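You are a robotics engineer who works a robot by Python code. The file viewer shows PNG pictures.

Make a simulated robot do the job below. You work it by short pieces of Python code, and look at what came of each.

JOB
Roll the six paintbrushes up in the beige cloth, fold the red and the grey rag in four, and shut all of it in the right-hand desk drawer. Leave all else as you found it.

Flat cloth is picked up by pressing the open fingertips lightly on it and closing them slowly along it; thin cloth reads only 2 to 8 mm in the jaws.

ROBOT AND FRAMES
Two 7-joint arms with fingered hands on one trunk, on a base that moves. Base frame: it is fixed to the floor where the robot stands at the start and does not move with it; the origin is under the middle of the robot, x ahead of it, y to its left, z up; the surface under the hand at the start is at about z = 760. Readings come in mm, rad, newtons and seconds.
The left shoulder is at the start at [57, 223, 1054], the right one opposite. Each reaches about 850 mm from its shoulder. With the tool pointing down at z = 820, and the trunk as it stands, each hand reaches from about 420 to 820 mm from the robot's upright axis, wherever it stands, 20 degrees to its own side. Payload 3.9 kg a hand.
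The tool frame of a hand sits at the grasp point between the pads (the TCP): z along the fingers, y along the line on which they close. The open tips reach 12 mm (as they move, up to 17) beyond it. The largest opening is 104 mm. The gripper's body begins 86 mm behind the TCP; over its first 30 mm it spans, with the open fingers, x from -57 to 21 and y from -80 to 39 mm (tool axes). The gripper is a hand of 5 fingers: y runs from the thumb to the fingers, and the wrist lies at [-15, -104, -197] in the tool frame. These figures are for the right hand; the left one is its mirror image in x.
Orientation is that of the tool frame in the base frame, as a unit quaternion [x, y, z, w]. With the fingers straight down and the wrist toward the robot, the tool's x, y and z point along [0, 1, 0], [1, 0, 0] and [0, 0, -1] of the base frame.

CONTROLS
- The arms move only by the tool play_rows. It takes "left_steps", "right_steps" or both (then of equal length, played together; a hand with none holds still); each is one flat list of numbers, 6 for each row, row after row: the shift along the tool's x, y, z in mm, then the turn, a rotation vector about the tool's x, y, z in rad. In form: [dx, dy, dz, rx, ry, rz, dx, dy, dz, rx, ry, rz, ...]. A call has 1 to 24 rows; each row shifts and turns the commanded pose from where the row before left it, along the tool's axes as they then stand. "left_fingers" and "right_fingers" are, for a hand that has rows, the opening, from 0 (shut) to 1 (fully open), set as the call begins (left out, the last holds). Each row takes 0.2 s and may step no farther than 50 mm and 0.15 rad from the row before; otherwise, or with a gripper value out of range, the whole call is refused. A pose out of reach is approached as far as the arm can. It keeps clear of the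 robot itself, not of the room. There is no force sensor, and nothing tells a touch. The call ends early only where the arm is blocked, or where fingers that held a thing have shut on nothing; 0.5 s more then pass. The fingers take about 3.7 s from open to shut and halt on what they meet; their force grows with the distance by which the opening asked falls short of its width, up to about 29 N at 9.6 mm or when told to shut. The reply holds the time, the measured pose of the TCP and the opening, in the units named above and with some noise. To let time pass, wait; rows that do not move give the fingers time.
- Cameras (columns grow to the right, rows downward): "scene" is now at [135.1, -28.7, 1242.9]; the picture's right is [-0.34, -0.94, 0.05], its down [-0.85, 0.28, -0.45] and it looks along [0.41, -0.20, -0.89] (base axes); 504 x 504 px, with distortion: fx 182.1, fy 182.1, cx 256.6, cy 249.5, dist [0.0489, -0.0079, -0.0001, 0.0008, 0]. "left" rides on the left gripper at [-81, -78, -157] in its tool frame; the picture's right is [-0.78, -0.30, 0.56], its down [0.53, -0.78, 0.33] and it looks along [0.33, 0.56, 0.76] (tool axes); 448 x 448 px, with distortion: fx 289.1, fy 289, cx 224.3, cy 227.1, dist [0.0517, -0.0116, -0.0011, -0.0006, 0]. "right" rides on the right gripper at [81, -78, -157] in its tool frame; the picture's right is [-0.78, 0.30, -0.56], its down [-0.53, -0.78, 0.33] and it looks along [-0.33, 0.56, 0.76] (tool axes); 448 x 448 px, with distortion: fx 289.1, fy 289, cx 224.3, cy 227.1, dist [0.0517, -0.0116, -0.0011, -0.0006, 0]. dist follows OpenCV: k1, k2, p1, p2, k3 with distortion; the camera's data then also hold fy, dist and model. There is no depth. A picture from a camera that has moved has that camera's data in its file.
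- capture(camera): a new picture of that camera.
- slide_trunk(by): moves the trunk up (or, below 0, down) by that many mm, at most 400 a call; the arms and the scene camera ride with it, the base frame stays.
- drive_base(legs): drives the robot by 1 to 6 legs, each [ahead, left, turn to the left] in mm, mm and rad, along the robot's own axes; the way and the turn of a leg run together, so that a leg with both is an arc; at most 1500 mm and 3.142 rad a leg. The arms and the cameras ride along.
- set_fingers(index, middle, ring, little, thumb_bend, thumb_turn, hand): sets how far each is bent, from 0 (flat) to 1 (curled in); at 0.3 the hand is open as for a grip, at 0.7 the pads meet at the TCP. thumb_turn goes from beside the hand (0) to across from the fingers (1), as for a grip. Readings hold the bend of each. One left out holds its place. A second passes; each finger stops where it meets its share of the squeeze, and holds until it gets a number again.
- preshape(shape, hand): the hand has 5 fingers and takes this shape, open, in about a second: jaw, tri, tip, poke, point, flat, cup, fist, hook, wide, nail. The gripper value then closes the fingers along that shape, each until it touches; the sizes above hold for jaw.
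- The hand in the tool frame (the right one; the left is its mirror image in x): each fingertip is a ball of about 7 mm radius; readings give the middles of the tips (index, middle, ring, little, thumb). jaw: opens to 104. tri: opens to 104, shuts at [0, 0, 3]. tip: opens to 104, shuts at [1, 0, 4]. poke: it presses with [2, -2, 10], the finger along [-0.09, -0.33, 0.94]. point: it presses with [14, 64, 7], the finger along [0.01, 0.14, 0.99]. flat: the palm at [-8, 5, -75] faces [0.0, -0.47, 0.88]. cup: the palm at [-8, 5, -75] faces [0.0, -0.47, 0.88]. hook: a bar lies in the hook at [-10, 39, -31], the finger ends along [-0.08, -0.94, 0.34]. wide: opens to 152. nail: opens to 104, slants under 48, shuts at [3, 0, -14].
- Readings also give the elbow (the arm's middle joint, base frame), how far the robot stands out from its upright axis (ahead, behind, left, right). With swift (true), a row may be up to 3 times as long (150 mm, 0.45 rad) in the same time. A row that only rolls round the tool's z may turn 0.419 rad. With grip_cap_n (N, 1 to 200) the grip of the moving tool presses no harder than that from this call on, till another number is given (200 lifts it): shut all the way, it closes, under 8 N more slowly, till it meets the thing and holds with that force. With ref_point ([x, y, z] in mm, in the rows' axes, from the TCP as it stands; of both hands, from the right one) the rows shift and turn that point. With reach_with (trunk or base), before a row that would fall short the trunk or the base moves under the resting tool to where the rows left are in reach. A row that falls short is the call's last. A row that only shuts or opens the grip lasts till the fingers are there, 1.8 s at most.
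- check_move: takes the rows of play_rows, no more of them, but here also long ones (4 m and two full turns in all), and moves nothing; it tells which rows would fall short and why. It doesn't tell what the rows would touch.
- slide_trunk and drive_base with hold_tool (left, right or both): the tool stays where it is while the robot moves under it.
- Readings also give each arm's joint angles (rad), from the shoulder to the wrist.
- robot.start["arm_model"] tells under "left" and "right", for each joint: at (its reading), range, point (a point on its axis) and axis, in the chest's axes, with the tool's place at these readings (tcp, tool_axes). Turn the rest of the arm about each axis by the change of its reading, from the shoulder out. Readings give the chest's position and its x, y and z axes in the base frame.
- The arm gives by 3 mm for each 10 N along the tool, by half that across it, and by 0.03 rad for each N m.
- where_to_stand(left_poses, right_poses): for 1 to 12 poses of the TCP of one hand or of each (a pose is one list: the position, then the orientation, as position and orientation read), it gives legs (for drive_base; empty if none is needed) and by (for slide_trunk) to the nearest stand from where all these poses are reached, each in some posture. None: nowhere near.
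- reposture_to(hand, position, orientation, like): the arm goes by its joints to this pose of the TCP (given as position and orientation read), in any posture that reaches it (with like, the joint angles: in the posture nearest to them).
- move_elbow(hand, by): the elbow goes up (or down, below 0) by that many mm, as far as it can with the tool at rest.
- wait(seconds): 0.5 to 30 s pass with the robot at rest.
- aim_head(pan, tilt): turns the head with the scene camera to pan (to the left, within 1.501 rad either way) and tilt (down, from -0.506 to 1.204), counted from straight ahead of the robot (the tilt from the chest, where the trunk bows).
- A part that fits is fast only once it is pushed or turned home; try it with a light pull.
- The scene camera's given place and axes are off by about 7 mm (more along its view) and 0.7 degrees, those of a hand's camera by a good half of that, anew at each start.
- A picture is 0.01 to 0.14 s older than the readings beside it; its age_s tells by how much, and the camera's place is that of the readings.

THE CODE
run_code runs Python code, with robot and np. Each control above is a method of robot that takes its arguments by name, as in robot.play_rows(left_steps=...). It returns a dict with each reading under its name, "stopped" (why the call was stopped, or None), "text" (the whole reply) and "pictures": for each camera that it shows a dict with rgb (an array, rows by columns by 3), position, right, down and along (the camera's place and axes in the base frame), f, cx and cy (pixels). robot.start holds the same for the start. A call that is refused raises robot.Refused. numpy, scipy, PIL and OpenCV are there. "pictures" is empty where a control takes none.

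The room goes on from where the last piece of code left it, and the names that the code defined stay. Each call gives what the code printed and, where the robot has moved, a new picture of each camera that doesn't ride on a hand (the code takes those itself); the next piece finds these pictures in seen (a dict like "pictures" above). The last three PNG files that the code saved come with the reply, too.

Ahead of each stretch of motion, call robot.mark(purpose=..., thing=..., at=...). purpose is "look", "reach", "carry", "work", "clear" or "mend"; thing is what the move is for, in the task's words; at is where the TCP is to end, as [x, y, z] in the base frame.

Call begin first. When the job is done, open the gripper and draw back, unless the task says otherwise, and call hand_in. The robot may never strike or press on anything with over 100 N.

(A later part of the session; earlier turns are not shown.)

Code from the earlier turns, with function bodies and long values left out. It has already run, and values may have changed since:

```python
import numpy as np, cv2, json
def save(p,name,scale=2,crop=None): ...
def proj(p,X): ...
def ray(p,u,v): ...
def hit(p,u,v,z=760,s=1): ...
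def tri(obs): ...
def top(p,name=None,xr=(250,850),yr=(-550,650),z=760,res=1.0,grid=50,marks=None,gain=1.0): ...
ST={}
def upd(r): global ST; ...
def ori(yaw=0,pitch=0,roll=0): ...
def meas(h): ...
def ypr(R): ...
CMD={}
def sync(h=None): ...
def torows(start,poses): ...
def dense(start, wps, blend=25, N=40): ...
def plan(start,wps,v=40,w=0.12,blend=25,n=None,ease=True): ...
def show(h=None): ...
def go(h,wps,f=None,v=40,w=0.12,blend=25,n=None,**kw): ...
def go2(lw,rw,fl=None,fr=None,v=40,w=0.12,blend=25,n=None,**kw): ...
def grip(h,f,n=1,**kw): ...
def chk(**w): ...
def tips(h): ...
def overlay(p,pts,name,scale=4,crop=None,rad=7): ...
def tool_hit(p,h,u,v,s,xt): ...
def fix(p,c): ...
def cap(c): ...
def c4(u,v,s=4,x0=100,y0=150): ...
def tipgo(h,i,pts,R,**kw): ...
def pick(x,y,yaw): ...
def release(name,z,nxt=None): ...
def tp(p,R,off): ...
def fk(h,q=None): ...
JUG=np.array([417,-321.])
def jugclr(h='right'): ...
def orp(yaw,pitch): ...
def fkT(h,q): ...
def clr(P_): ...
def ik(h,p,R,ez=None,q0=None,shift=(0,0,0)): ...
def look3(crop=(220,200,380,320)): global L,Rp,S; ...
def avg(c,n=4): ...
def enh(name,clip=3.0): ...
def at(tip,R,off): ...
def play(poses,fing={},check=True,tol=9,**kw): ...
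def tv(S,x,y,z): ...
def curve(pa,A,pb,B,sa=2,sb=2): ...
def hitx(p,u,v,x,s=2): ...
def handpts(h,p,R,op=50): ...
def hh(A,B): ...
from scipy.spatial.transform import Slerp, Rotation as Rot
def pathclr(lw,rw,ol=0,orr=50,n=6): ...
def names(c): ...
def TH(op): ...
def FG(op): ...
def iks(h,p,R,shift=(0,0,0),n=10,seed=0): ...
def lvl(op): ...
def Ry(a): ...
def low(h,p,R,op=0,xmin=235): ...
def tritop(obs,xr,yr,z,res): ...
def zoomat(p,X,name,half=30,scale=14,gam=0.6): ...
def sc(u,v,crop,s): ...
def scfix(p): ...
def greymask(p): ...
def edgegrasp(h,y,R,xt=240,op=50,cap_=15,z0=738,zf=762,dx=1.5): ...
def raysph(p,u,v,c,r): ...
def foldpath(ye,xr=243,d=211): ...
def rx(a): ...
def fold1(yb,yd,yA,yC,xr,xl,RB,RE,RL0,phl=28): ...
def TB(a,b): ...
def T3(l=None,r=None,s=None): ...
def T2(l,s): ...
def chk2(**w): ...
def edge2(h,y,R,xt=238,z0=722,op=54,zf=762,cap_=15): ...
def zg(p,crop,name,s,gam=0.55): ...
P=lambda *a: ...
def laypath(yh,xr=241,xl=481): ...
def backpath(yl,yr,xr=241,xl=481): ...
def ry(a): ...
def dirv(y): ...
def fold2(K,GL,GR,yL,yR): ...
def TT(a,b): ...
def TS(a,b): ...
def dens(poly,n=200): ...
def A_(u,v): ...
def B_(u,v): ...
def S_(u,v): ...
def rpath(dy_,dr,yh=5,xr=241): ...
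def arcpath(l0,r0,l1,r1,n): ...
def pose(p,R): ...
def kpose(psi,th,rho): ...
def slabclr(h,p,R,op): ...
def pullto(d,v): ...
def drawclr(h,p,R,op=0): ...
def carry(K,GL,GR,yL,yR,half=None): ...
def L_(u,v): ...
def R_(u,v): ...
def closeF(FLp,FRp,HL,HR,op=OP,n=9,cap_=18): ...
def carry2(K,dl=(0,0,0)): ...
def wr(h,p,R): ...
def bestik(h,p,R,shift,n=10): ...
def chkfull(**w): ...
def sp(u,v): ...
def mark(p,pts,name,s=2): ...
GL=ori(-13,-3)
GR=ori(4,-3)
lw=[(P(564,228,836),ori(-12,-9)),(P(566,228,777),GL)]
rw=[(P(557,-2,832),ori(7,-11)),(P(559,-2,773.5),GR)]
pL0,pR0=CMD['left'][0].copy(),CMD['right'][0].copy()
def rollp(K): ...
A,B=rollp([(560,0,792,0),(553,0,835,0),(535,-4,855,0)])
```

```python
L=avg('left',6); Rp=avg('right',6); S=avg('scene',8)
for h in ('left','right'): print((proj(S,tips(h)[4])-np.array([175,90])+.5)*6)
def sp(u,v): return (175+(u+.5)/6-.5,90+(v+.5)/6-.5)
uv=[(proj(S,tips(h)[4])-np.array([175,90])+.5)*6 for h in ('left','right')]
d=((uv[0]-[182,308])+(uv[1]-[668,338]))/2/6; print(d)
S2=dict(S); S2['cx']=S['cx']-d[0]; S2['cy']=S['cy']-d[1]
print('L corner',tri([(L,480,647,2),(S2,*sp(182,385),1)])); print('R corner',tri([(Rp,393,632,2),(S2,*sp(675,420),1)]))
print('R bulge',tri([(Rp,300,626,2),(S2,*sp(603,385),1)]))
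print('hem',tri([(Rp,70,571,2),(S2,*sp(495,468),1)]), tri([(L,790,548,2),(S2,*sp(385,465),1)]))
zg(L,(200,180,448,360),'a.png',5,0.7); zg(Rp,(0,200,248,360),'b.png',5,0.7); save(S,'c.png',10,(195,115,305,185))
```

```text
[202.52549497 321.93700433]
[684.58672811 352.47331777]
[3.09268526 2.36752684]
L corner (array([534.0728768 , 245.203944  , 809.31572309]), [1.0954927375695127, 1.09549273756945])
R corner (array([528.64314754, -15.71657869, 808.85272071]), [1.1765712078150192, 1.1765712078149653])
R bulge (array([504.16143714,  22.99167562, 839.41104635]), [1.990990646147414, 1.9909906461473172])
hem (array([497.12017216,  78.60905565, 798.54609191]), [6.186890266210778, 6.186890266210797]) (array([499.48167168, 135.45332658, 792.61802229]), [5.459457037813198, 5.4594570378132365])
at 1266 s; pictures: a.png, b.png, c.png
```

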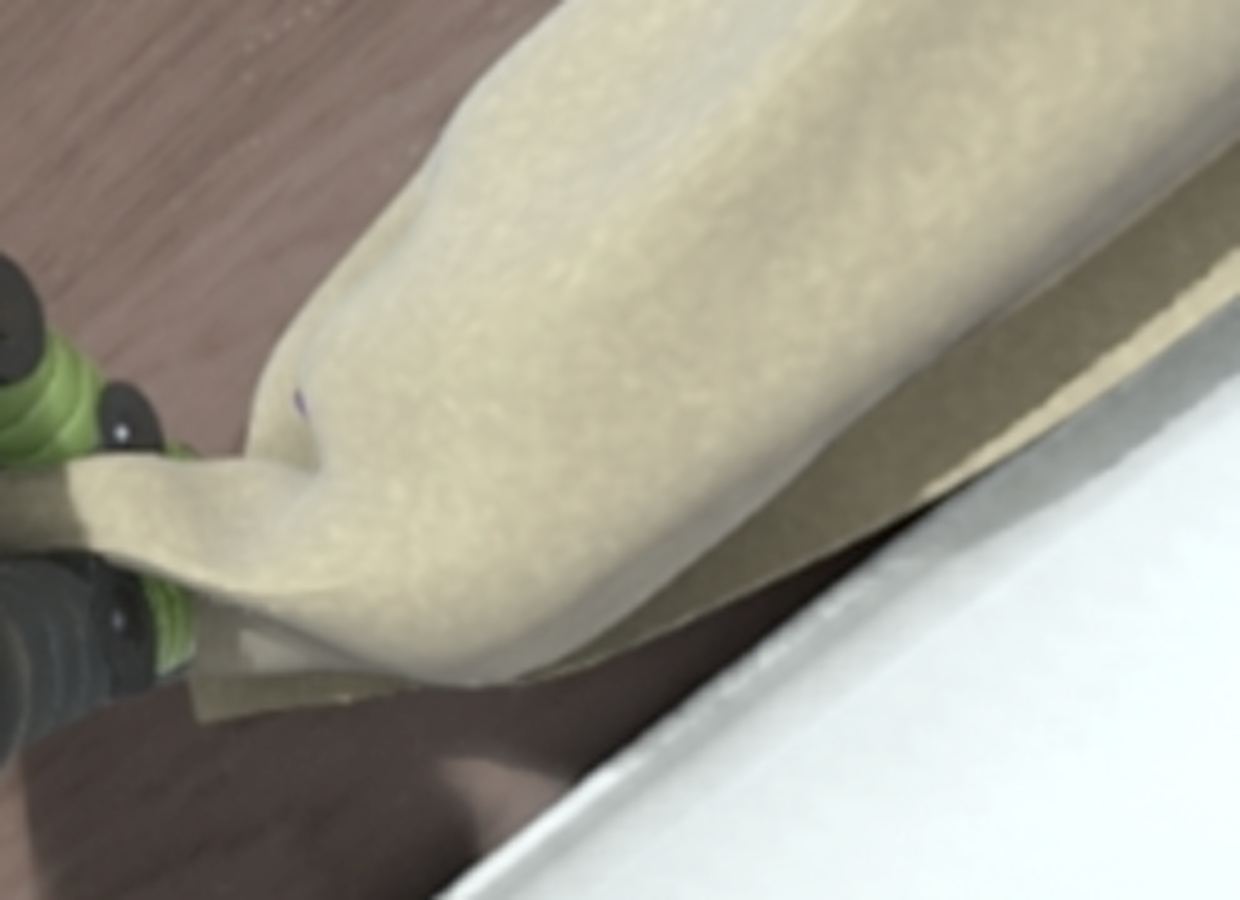

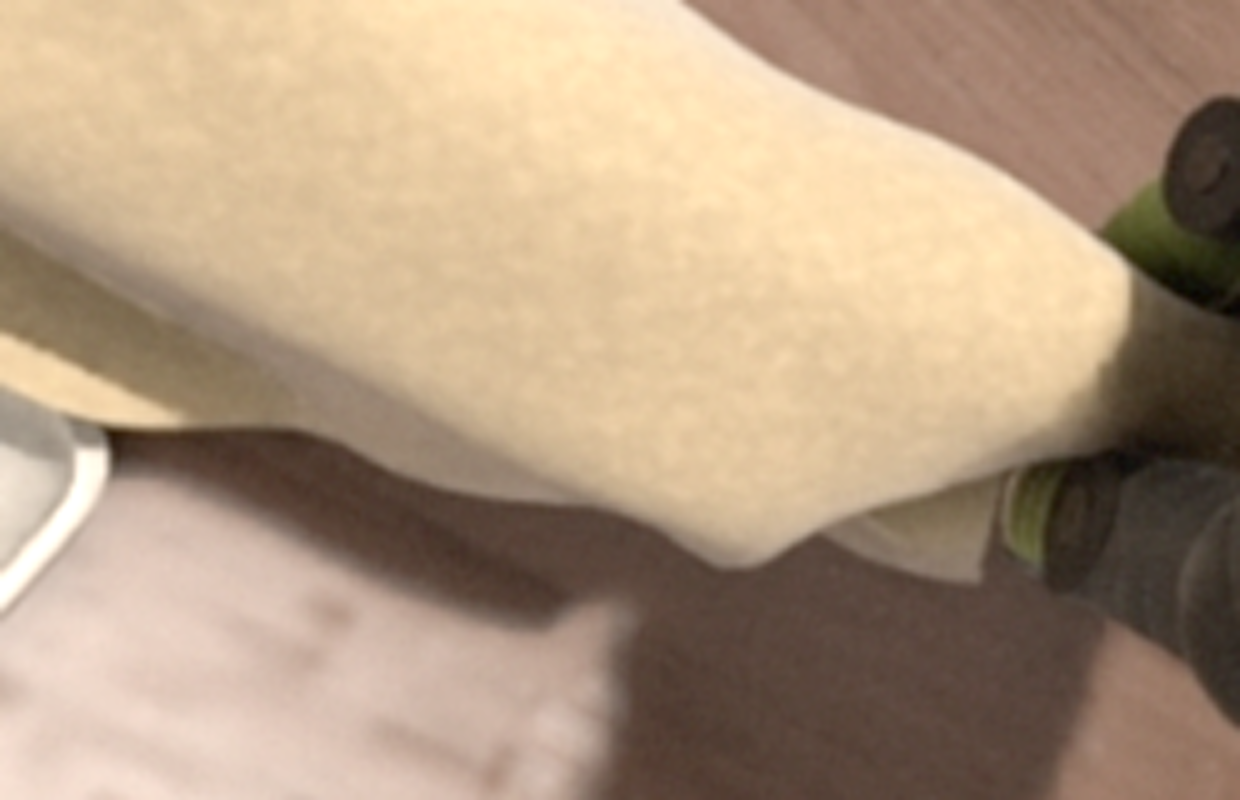

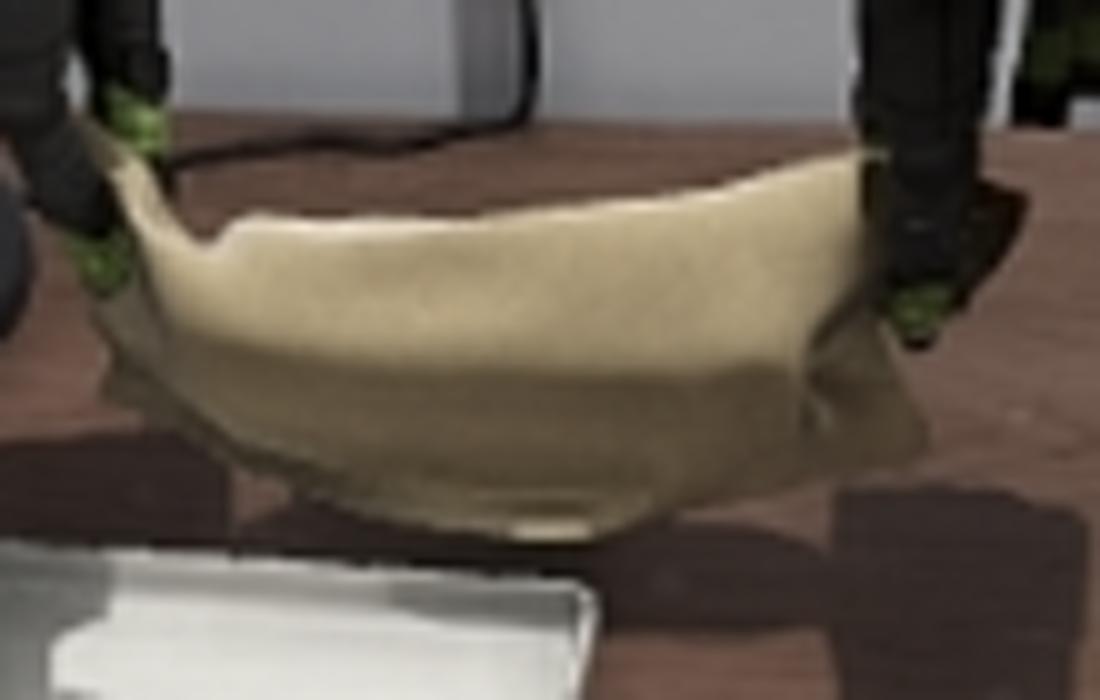

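```python
A,B=rollp([(420,-70,862,0)])
print(chk2(left=A,right=B))
for sh in ((0,0,0),(-85,0,230)):
    q,e,P_=ik('right',*B[-1],shift=sh); print(np.round(q,2),round(e,1),np.round(P_[3]),clr(P_))
q,e,P_=ik('right',*B[-1])
assert clr(P_)>50
go2(A,B,v=20)
r=upd(robot.slide_trunk(by=215,hold_tool='both')); show(); print(ST['chest position'],ST['trunk travel left (down, up)'])
for h in ('left','right'):
    T=tips(h); print(T[[0,1,4]].tolist(),np.linalg.norm(T[:2]-T[4],axis=1))
K=[(300,-190,850,0),(205,-268,800,0),(178,-274,742,2),(155,-274,726,4),(118,-274,710,7),(88,-274,693,10),(75,-274,678,12)]
A,B=rollp(K); print(chk2(left=A,right=B)); print([(drawclr('left',*a,0),drawclr('right',*b,0)) for a,b in zip(A,B)])
print(drawclr('left',*A[-1],36),drawclr('right',*B[-1],36))
look3((190,200,380,380))
```

```text
every row is in reach
[ 1.77  0.43 -1.17  1.69  0.89 -1.61  1.04] 0.0 [ 196. -356.  947.] 73
[ 1.45  0.3  -1.33  1.21  0.61 -1.07  0.96] 0.0 [  99. -315. 1075.] 139
left [423.7 158.  863.4] [-12.9  -2.9  -0.1] err [ 0.7  0.  -0.6] open 0.0 elbow [81.0, 373.0, 1135.0] q [ 1.34  0.6  -1.65  1.28  0.96 -0.72  0.76]
right [420.  -72.5 860.8] [ 3.9 -2.9 -0.1] err [ 0.  -0.5 -1.2] open 0.0 elbow [105.0, -319.0, 1092.0] q [ 1.21  0.3  -1.45  1.21  0.64 -1.03  1.04]
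[-229.2, -16.9, 1212.6] [-322.0, 70.0]
[[422.0, 150.6, 860.4], [428.6, 166.5, 858.9], [412.9, 162.5, 858.9]] [15.05556376 16.20154314]
[[421.7, -62.2, 856.9], [422.3, -81.3, 855.3], [408.4, -72.4, 857.3]] [16.76573887 16.62588344]
every row is in reach
[(81.6, 79.6), (41.7, 44.8), (22.5, 28.0), (34.0, 42.6), (25.8, 39.3), (23.1, 21.7), (7.7, 6.1)]
5.0 3.7
at 1277 s; pictures: scene, a.png, b.png, c.png
```

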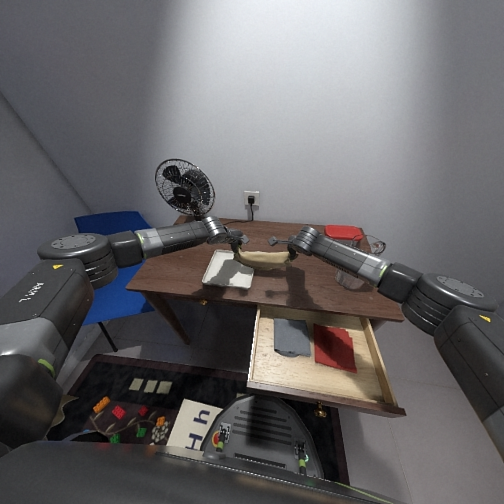

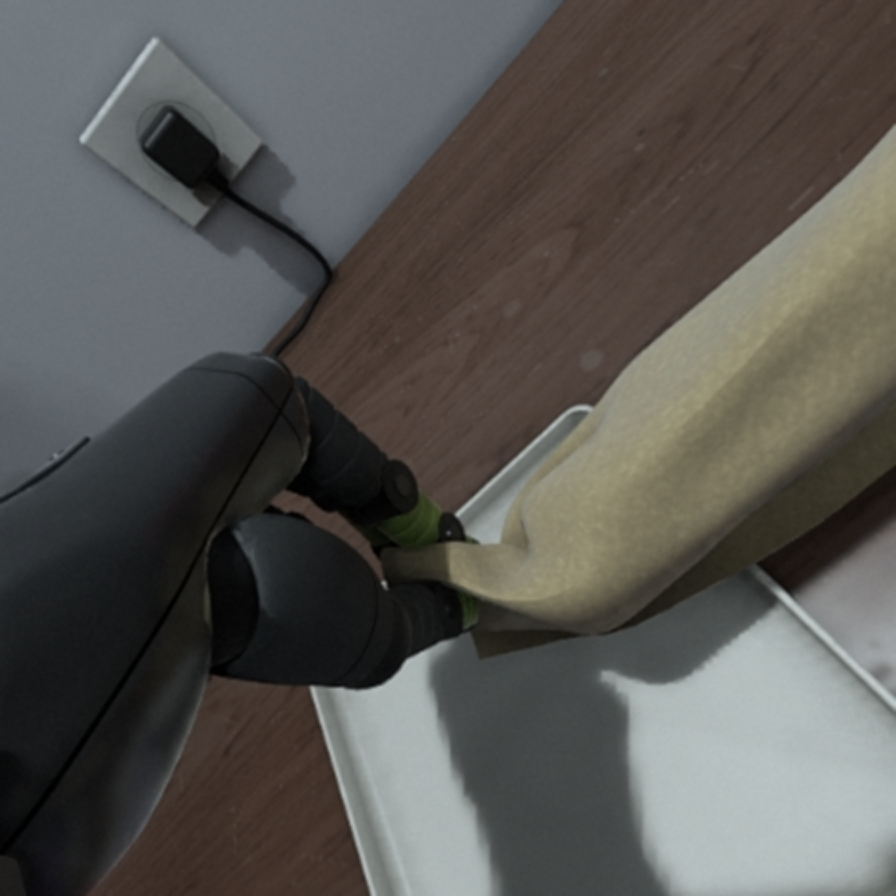

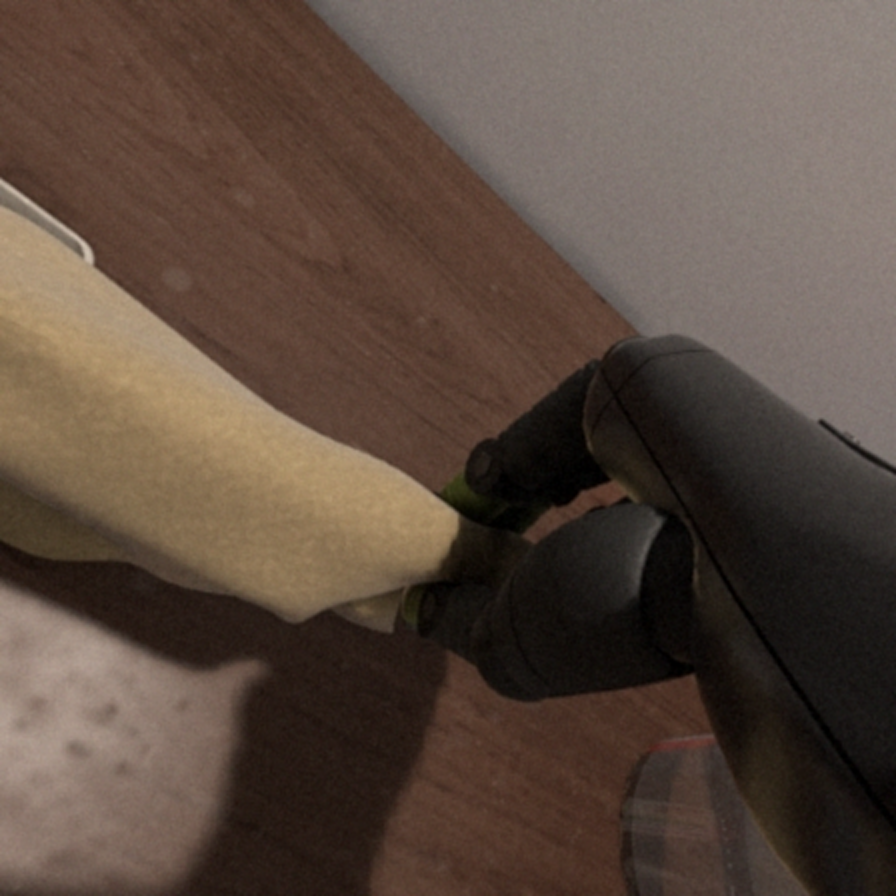

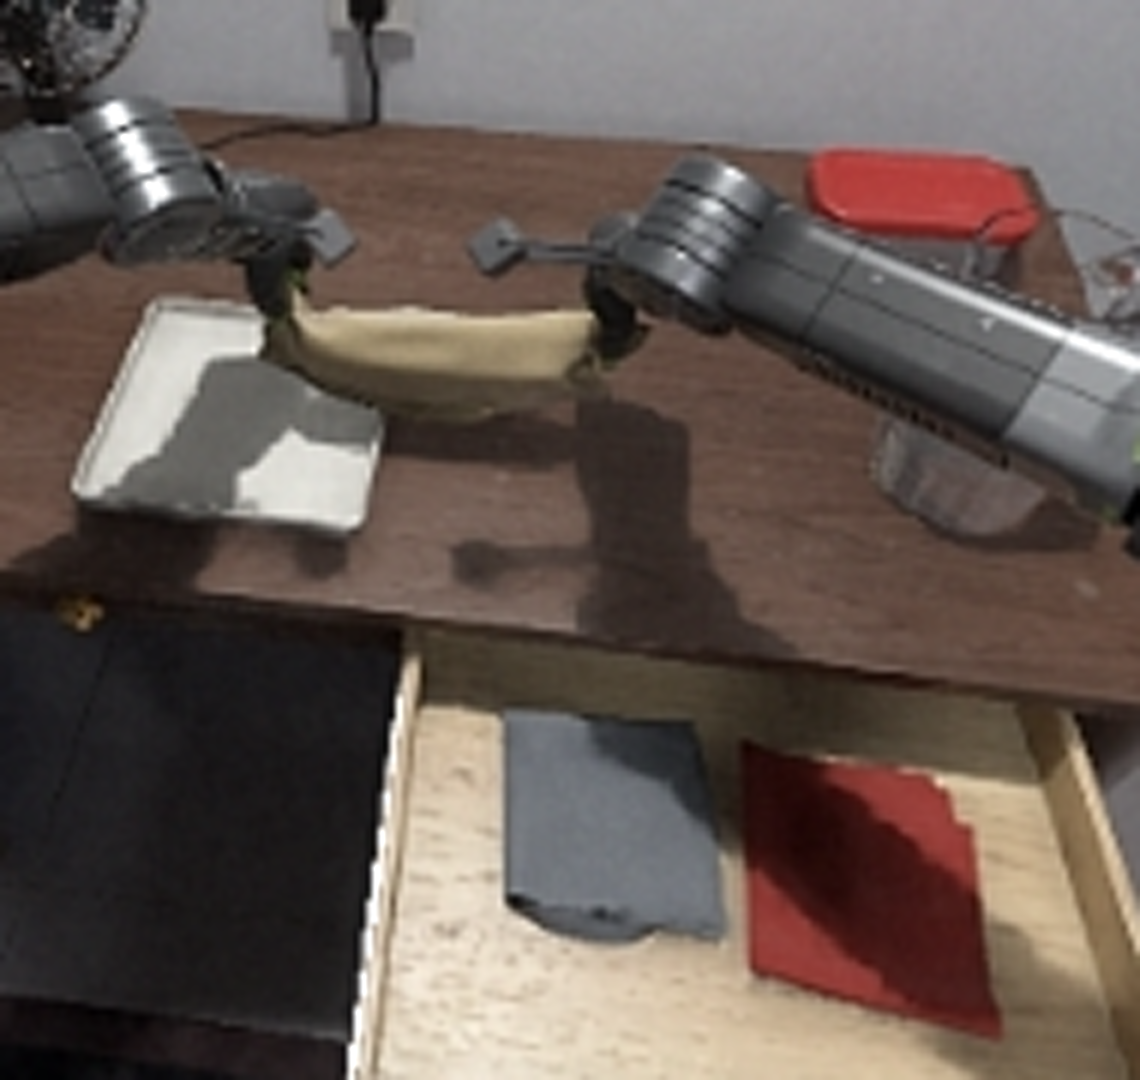

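```python
K=[(288,-160,850,0),(200,-262,808,0),(177,-274,744,2),(152,-274,725,4),(132,-274,716,6)]
A,B=rollp(K); print(chk2(left=A,right=B)); print([(drawclr('left',*a,0),drawclr('right',*b,0)) for a,b in zip(A,B)])
for b in B[:2]:
    H=handpts('right',*b,0); print((np.linalg.norm(H[:,:2]-JUG,axis=1)-60-H[:,3]).min())
go2(A,B,v=[24,24,16,10,9],blend=20)
show()
for h in ('left','right'):
    T=tips(h); print(T[[0,1,4]].tolist(),np.linalg.norm(T[:2]-T[4],axis=1))
look3((230,280,400,420))
```

```text
every row is in reach
[(81.6, 79.6), (51.2, 54.1), (24.6, 30.0), (33.3, 45.6), (28.2, 45.4)]
78.02817129176682
108.00523032509238
left [136.5 -45.3 718.2] [-12.8   3.   -1.1] err [1.5 0.7 0.2] open 0.0 elbow [51.0, 286.0, 1003.0] q [ 0.9   0.3  -1.8   1.76  0.21 -1.26  1.59]
right [ 131.7 -276.2  715.6] [3.9 3.  0.2] err [-0.3 -0.2 -0.4] open 0.0 elbow [-87.0, -521.0, 1074.0] q [ 0.69  1.09 -1.57  1.99  0.1  -0.86  1.46]
[[134.5, -52.7, 715.4], [140.8, -36.7, 713.3], [125.3, -40.8, 714.9]] [15.04991694 16.11272789]
[[133.0, -265.9, 711.5], [133.4, -285.0, 709.9], [119.8, -276.1, 713.3]] [16.77855774 16.60511969]
at 1286 s; pictures: scene, a.png, b.png, c.png
```

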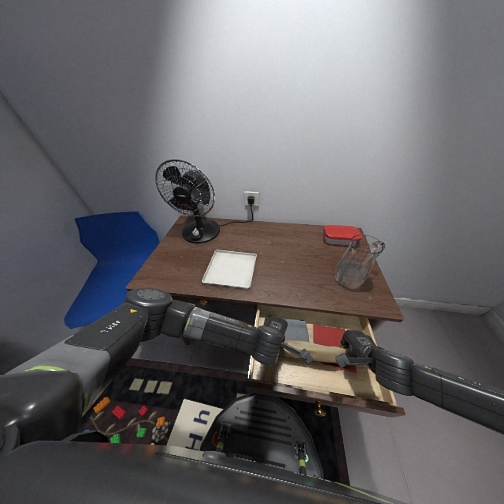

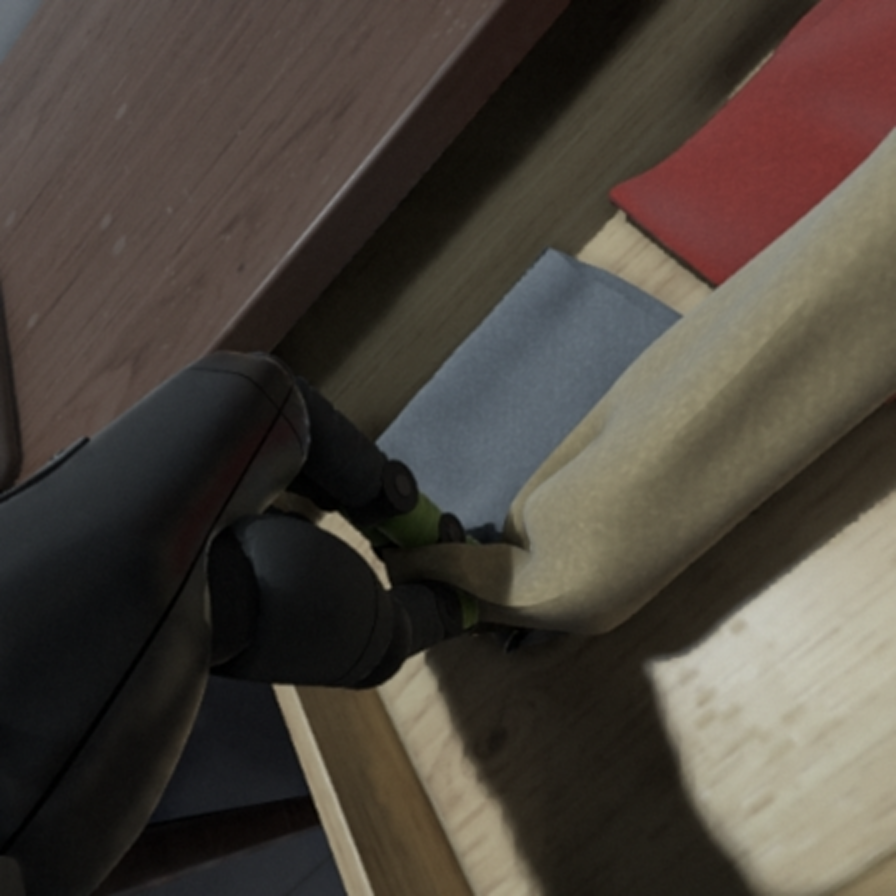

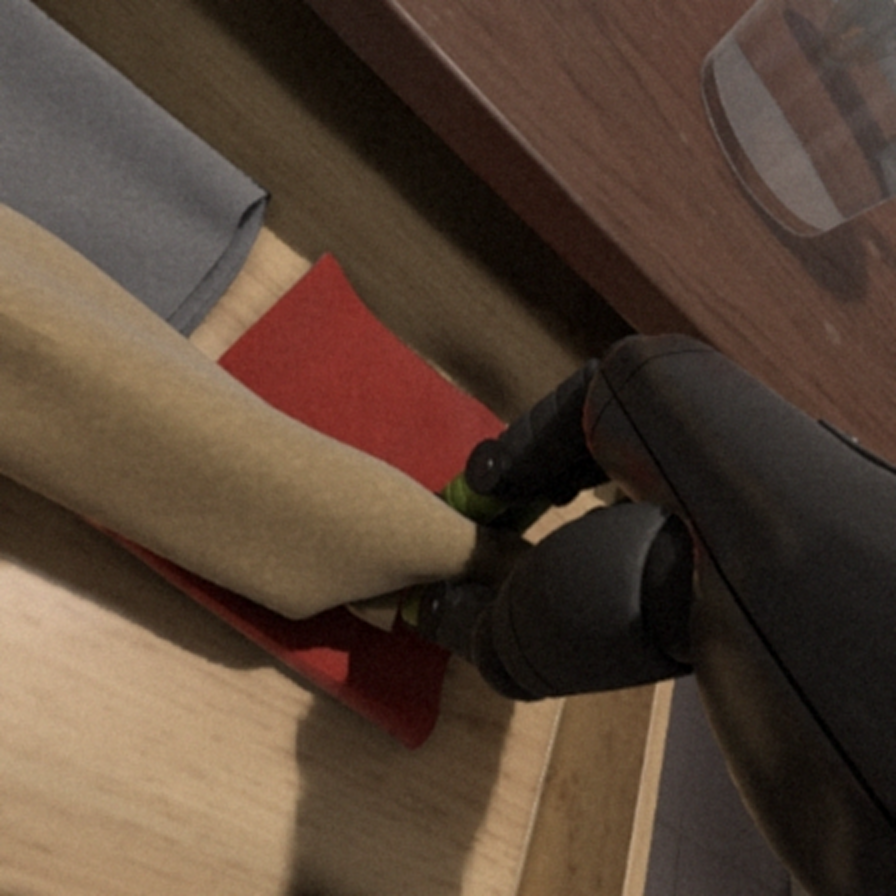

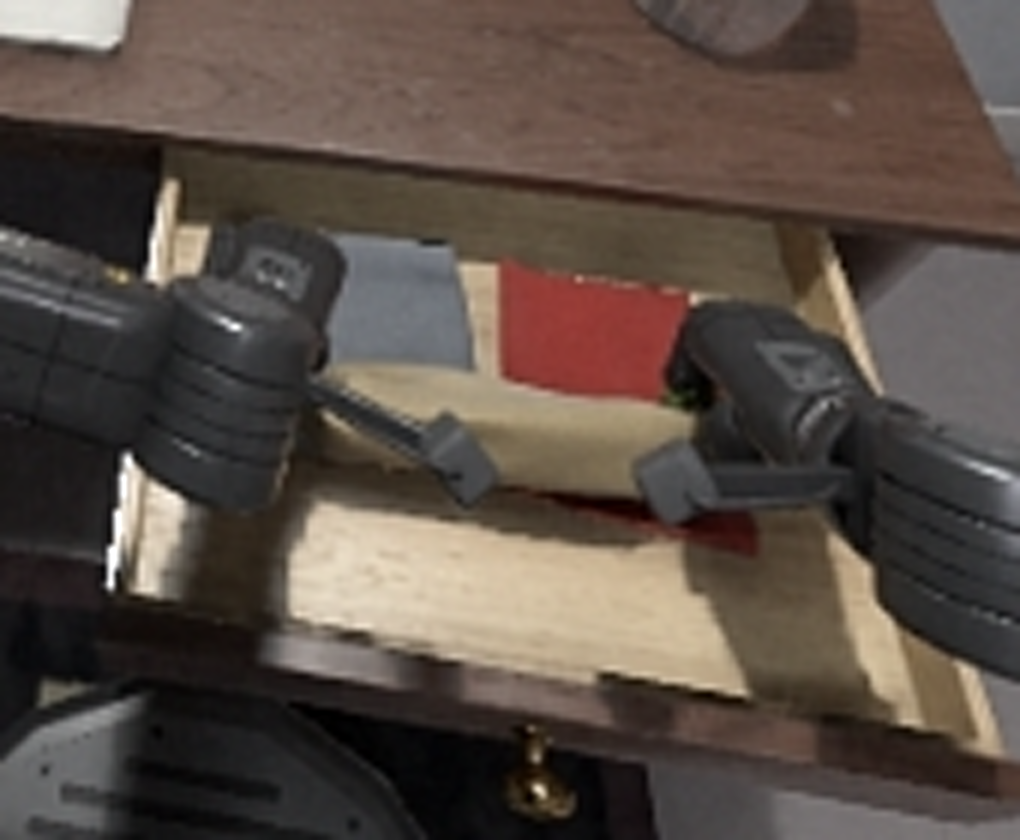

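```python
K=[(104,-274,711,8),(83,-274,699,11),(75,-274,679,12)]
A,B=rollp(K); print(chk2(left=A,right=B)); print([(drawclr('left',*a,0),drawclr('right',*b,0)) for a,b in zip(A,B)])
go2(A,B,v=[9,8,6],blend=10)
show()
for h in ('left','right'):
    T=tips(h); print(T[[0,1,4]].tolist(),np.linalg.norm(T[:2]-T[4],axis=1))
look3((230,280,400,420))
```

```text
every row is in reach
[(26.0, 40.1), (24.5, 21.9), (8.7, 6.2)]
left [ 79.7 -45.5 682.3] [-12.9   8.4  -2.5] err [1.7 0.5 1.3] open 0.0 elbow [31.0, 283.0, 980.0] q [ 0.81  0.3  -1.84  1.75  0.2  -1.25  1.62]
right [  74.8 -276.4  678.8] [4.  8.8 0.6] err [-0.2 -0.4 -0.2] open 0.0 elbow [-97.0, -520.0, 1064.0] q [ 0.61  1.08 -1.63  1.97  0.06 -0.85  1.5 ]
[[77.4, -52.9, 679.7], [83.5, -37.0, 677.0], [68.3, -41.0, 680.1]] [14.98599346 16.02029962]
[[75.7, -266.1, 674.6], [75.9, -285.2, 673.0], [62.8, -276.3, 677.7]] [16.73499328 16.51998789]
at 1289 s; pictures: scene, a.png, b.png, c.png
```

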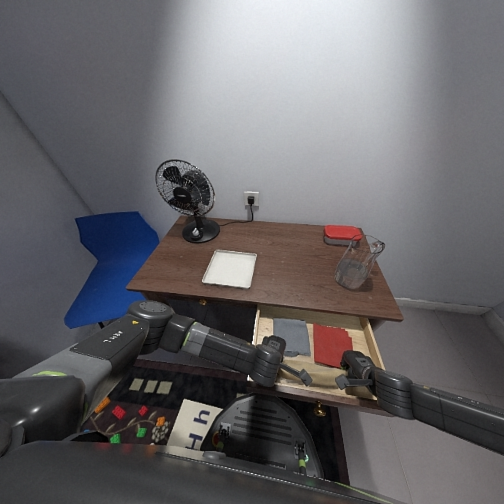

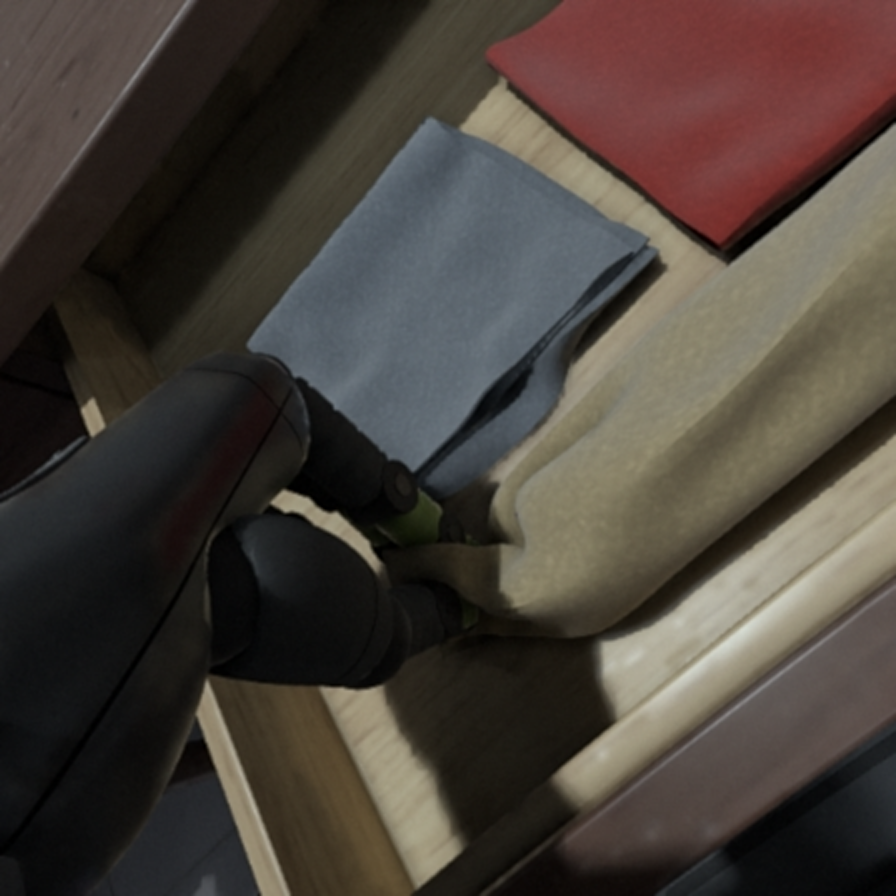

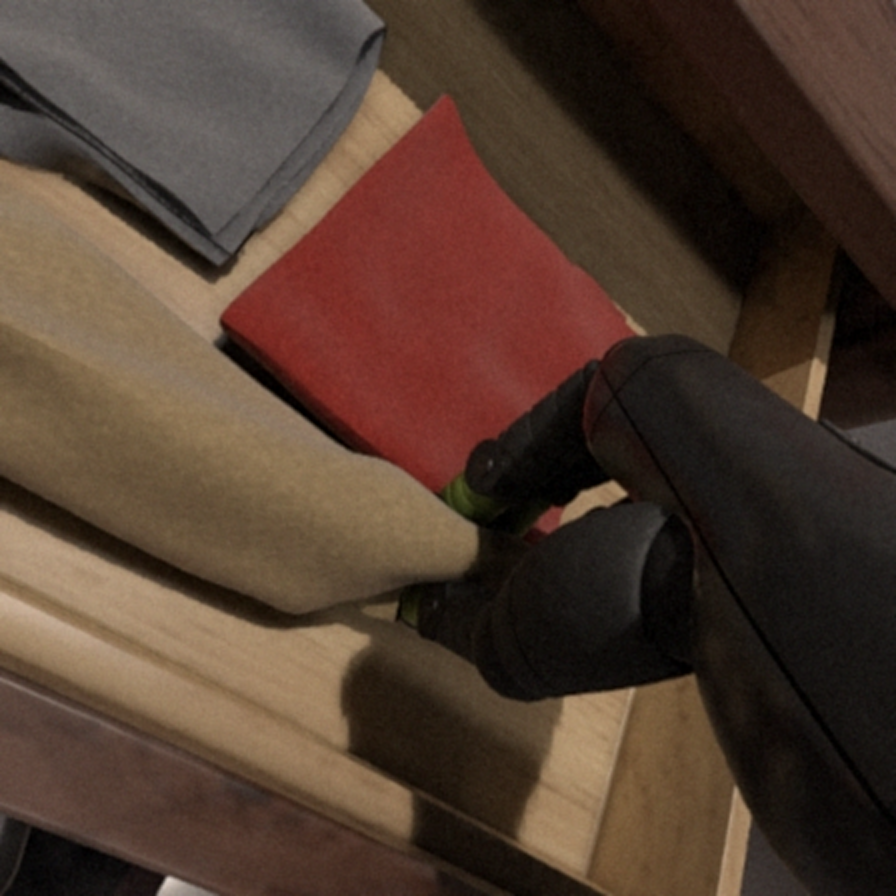

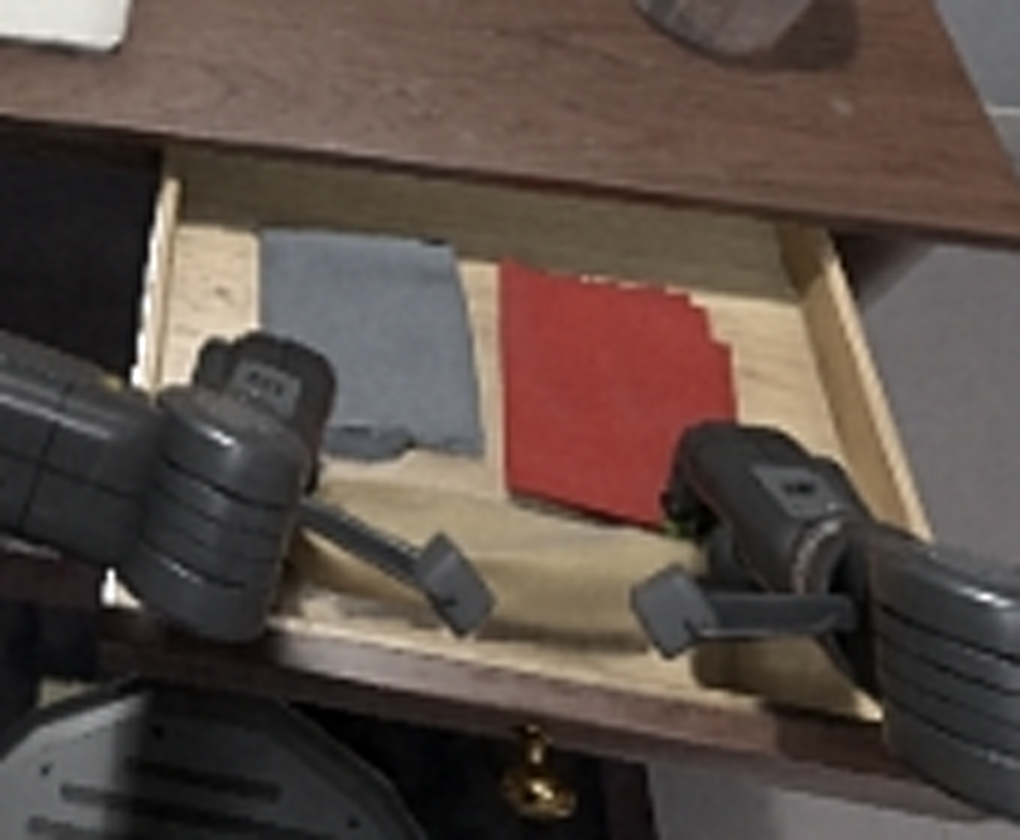

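```python
a0,b0=CMD['left'],CMD['right']
lw=[(a0[0]+[1,2,9],a0[1])]; rw=[(b0[0]+[1,-2,11],b0[1])]
lw2=[(a0[0]+[3,12,30],a0[1]),(a0[0]+[8,22,75],a0[1])]; rw2=[(b0[0]+[3,-14,30],b0[1]),(b0[0]+[8,-24,75],b0[1])]
print([(drawclr('left',*a,46),drawclr('right',*b,46)) for a,b in zip(lw+lw2,rw+rw2)],chk2(left=lw+lw2,right=rw+rw2))
robot.mark(purpose='clear',thing='roll of paintbrushes in the beige cloth',at=[float(v) for v in rw2[-1][0]])
pl=plan(a0,lw,n=8)+plan(lw[0],lw2,10,blend=8,n=8); pr=plan(b0,rw,n=8)+plan(rw[0],rw2,10,blend=8,n=8)
play({'left':pl,'right':pr},{'left':0.44,'right':0.44})
show()
look3((230,280,400,420))
```

```text
[(12.8, 9.0), (16.6, 13.0), (35.9, 39.9)] every row is in reach
left [ 87.9 -24.1 757. ] [-12.9   8.4  -2.5] err [ 1.9 -0.1  1. ] open 46.1 elbow [51.0, 313.0, 1015.0] q [ 0.94  0.39 -1.79  2.    0.32 -1.38  1.6 ]
right [  83.4 -300.2  754.6] [3.9 8.8 0.7] err [ 0.4 -0.2  0.6] open 46.4 elbow [-116.0, -547.0, 1117.0] q [ 0.72  1.26 -1.58  2.17  0.26 -0.88  1.36]
at 1294 s; pictures: scene, a.png, b.png, c.png
```

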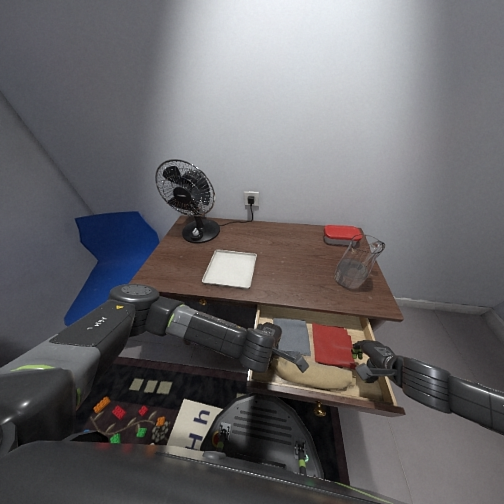

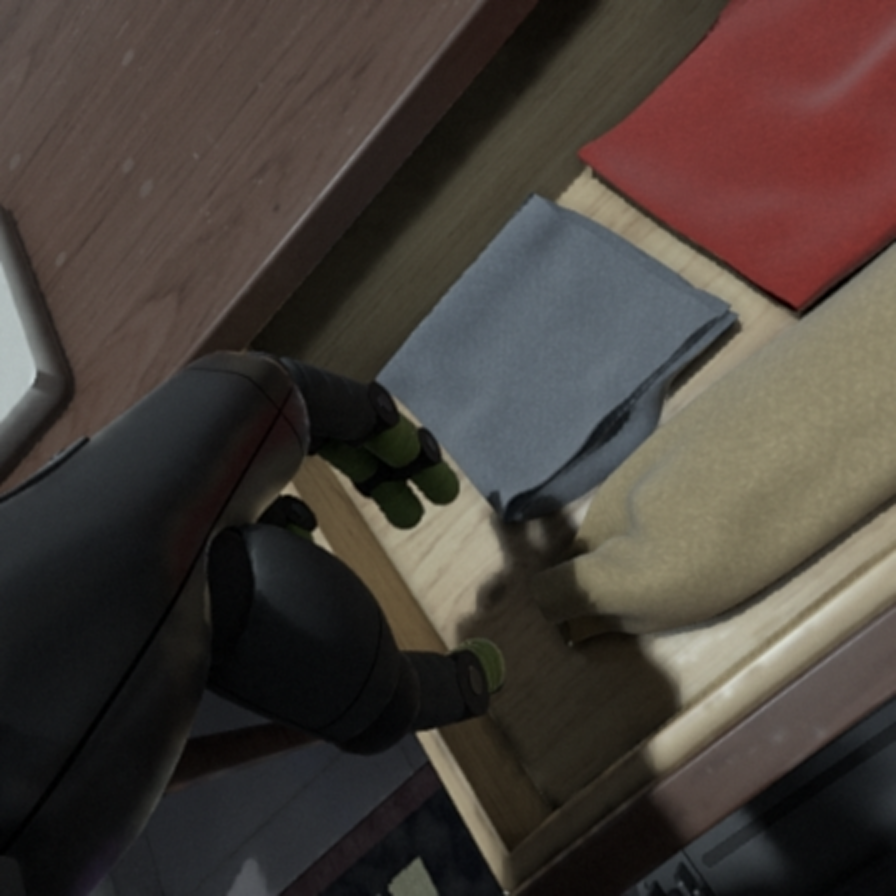

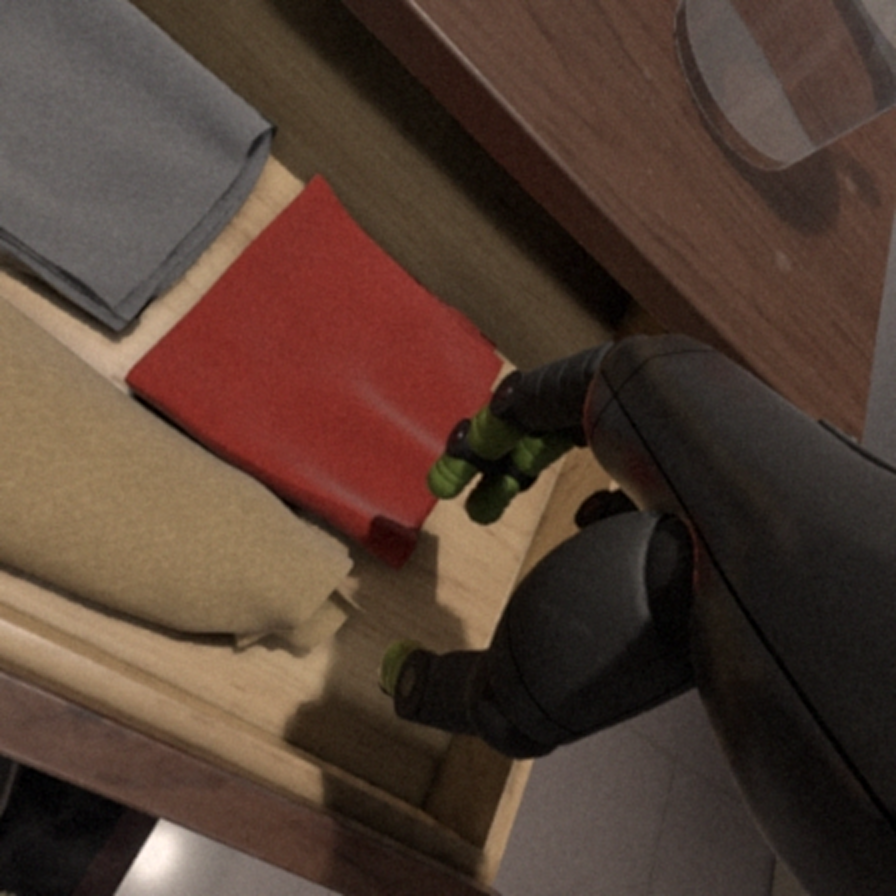

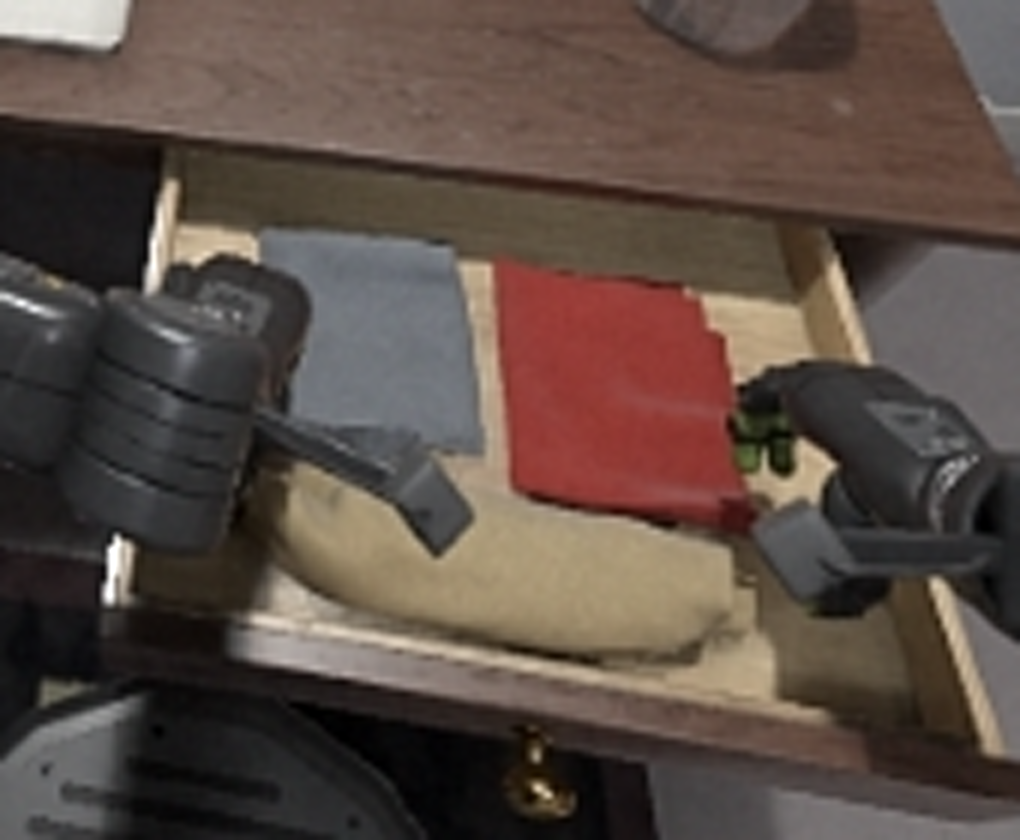

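```python
L=avg('left',6); Rp=avg('right',6); L1=L; R1=Rp
zg(Rp,(60,230,220,350),'a.png',8,0.7); zg(L,(230,220,380,340),'b.png',8,0.6)
top(Rp,'c.png',(10,270),(-380,-120),670,0.3,20)
```

```text
at 1294 s; pictures: a.png, b.png, c.png
```

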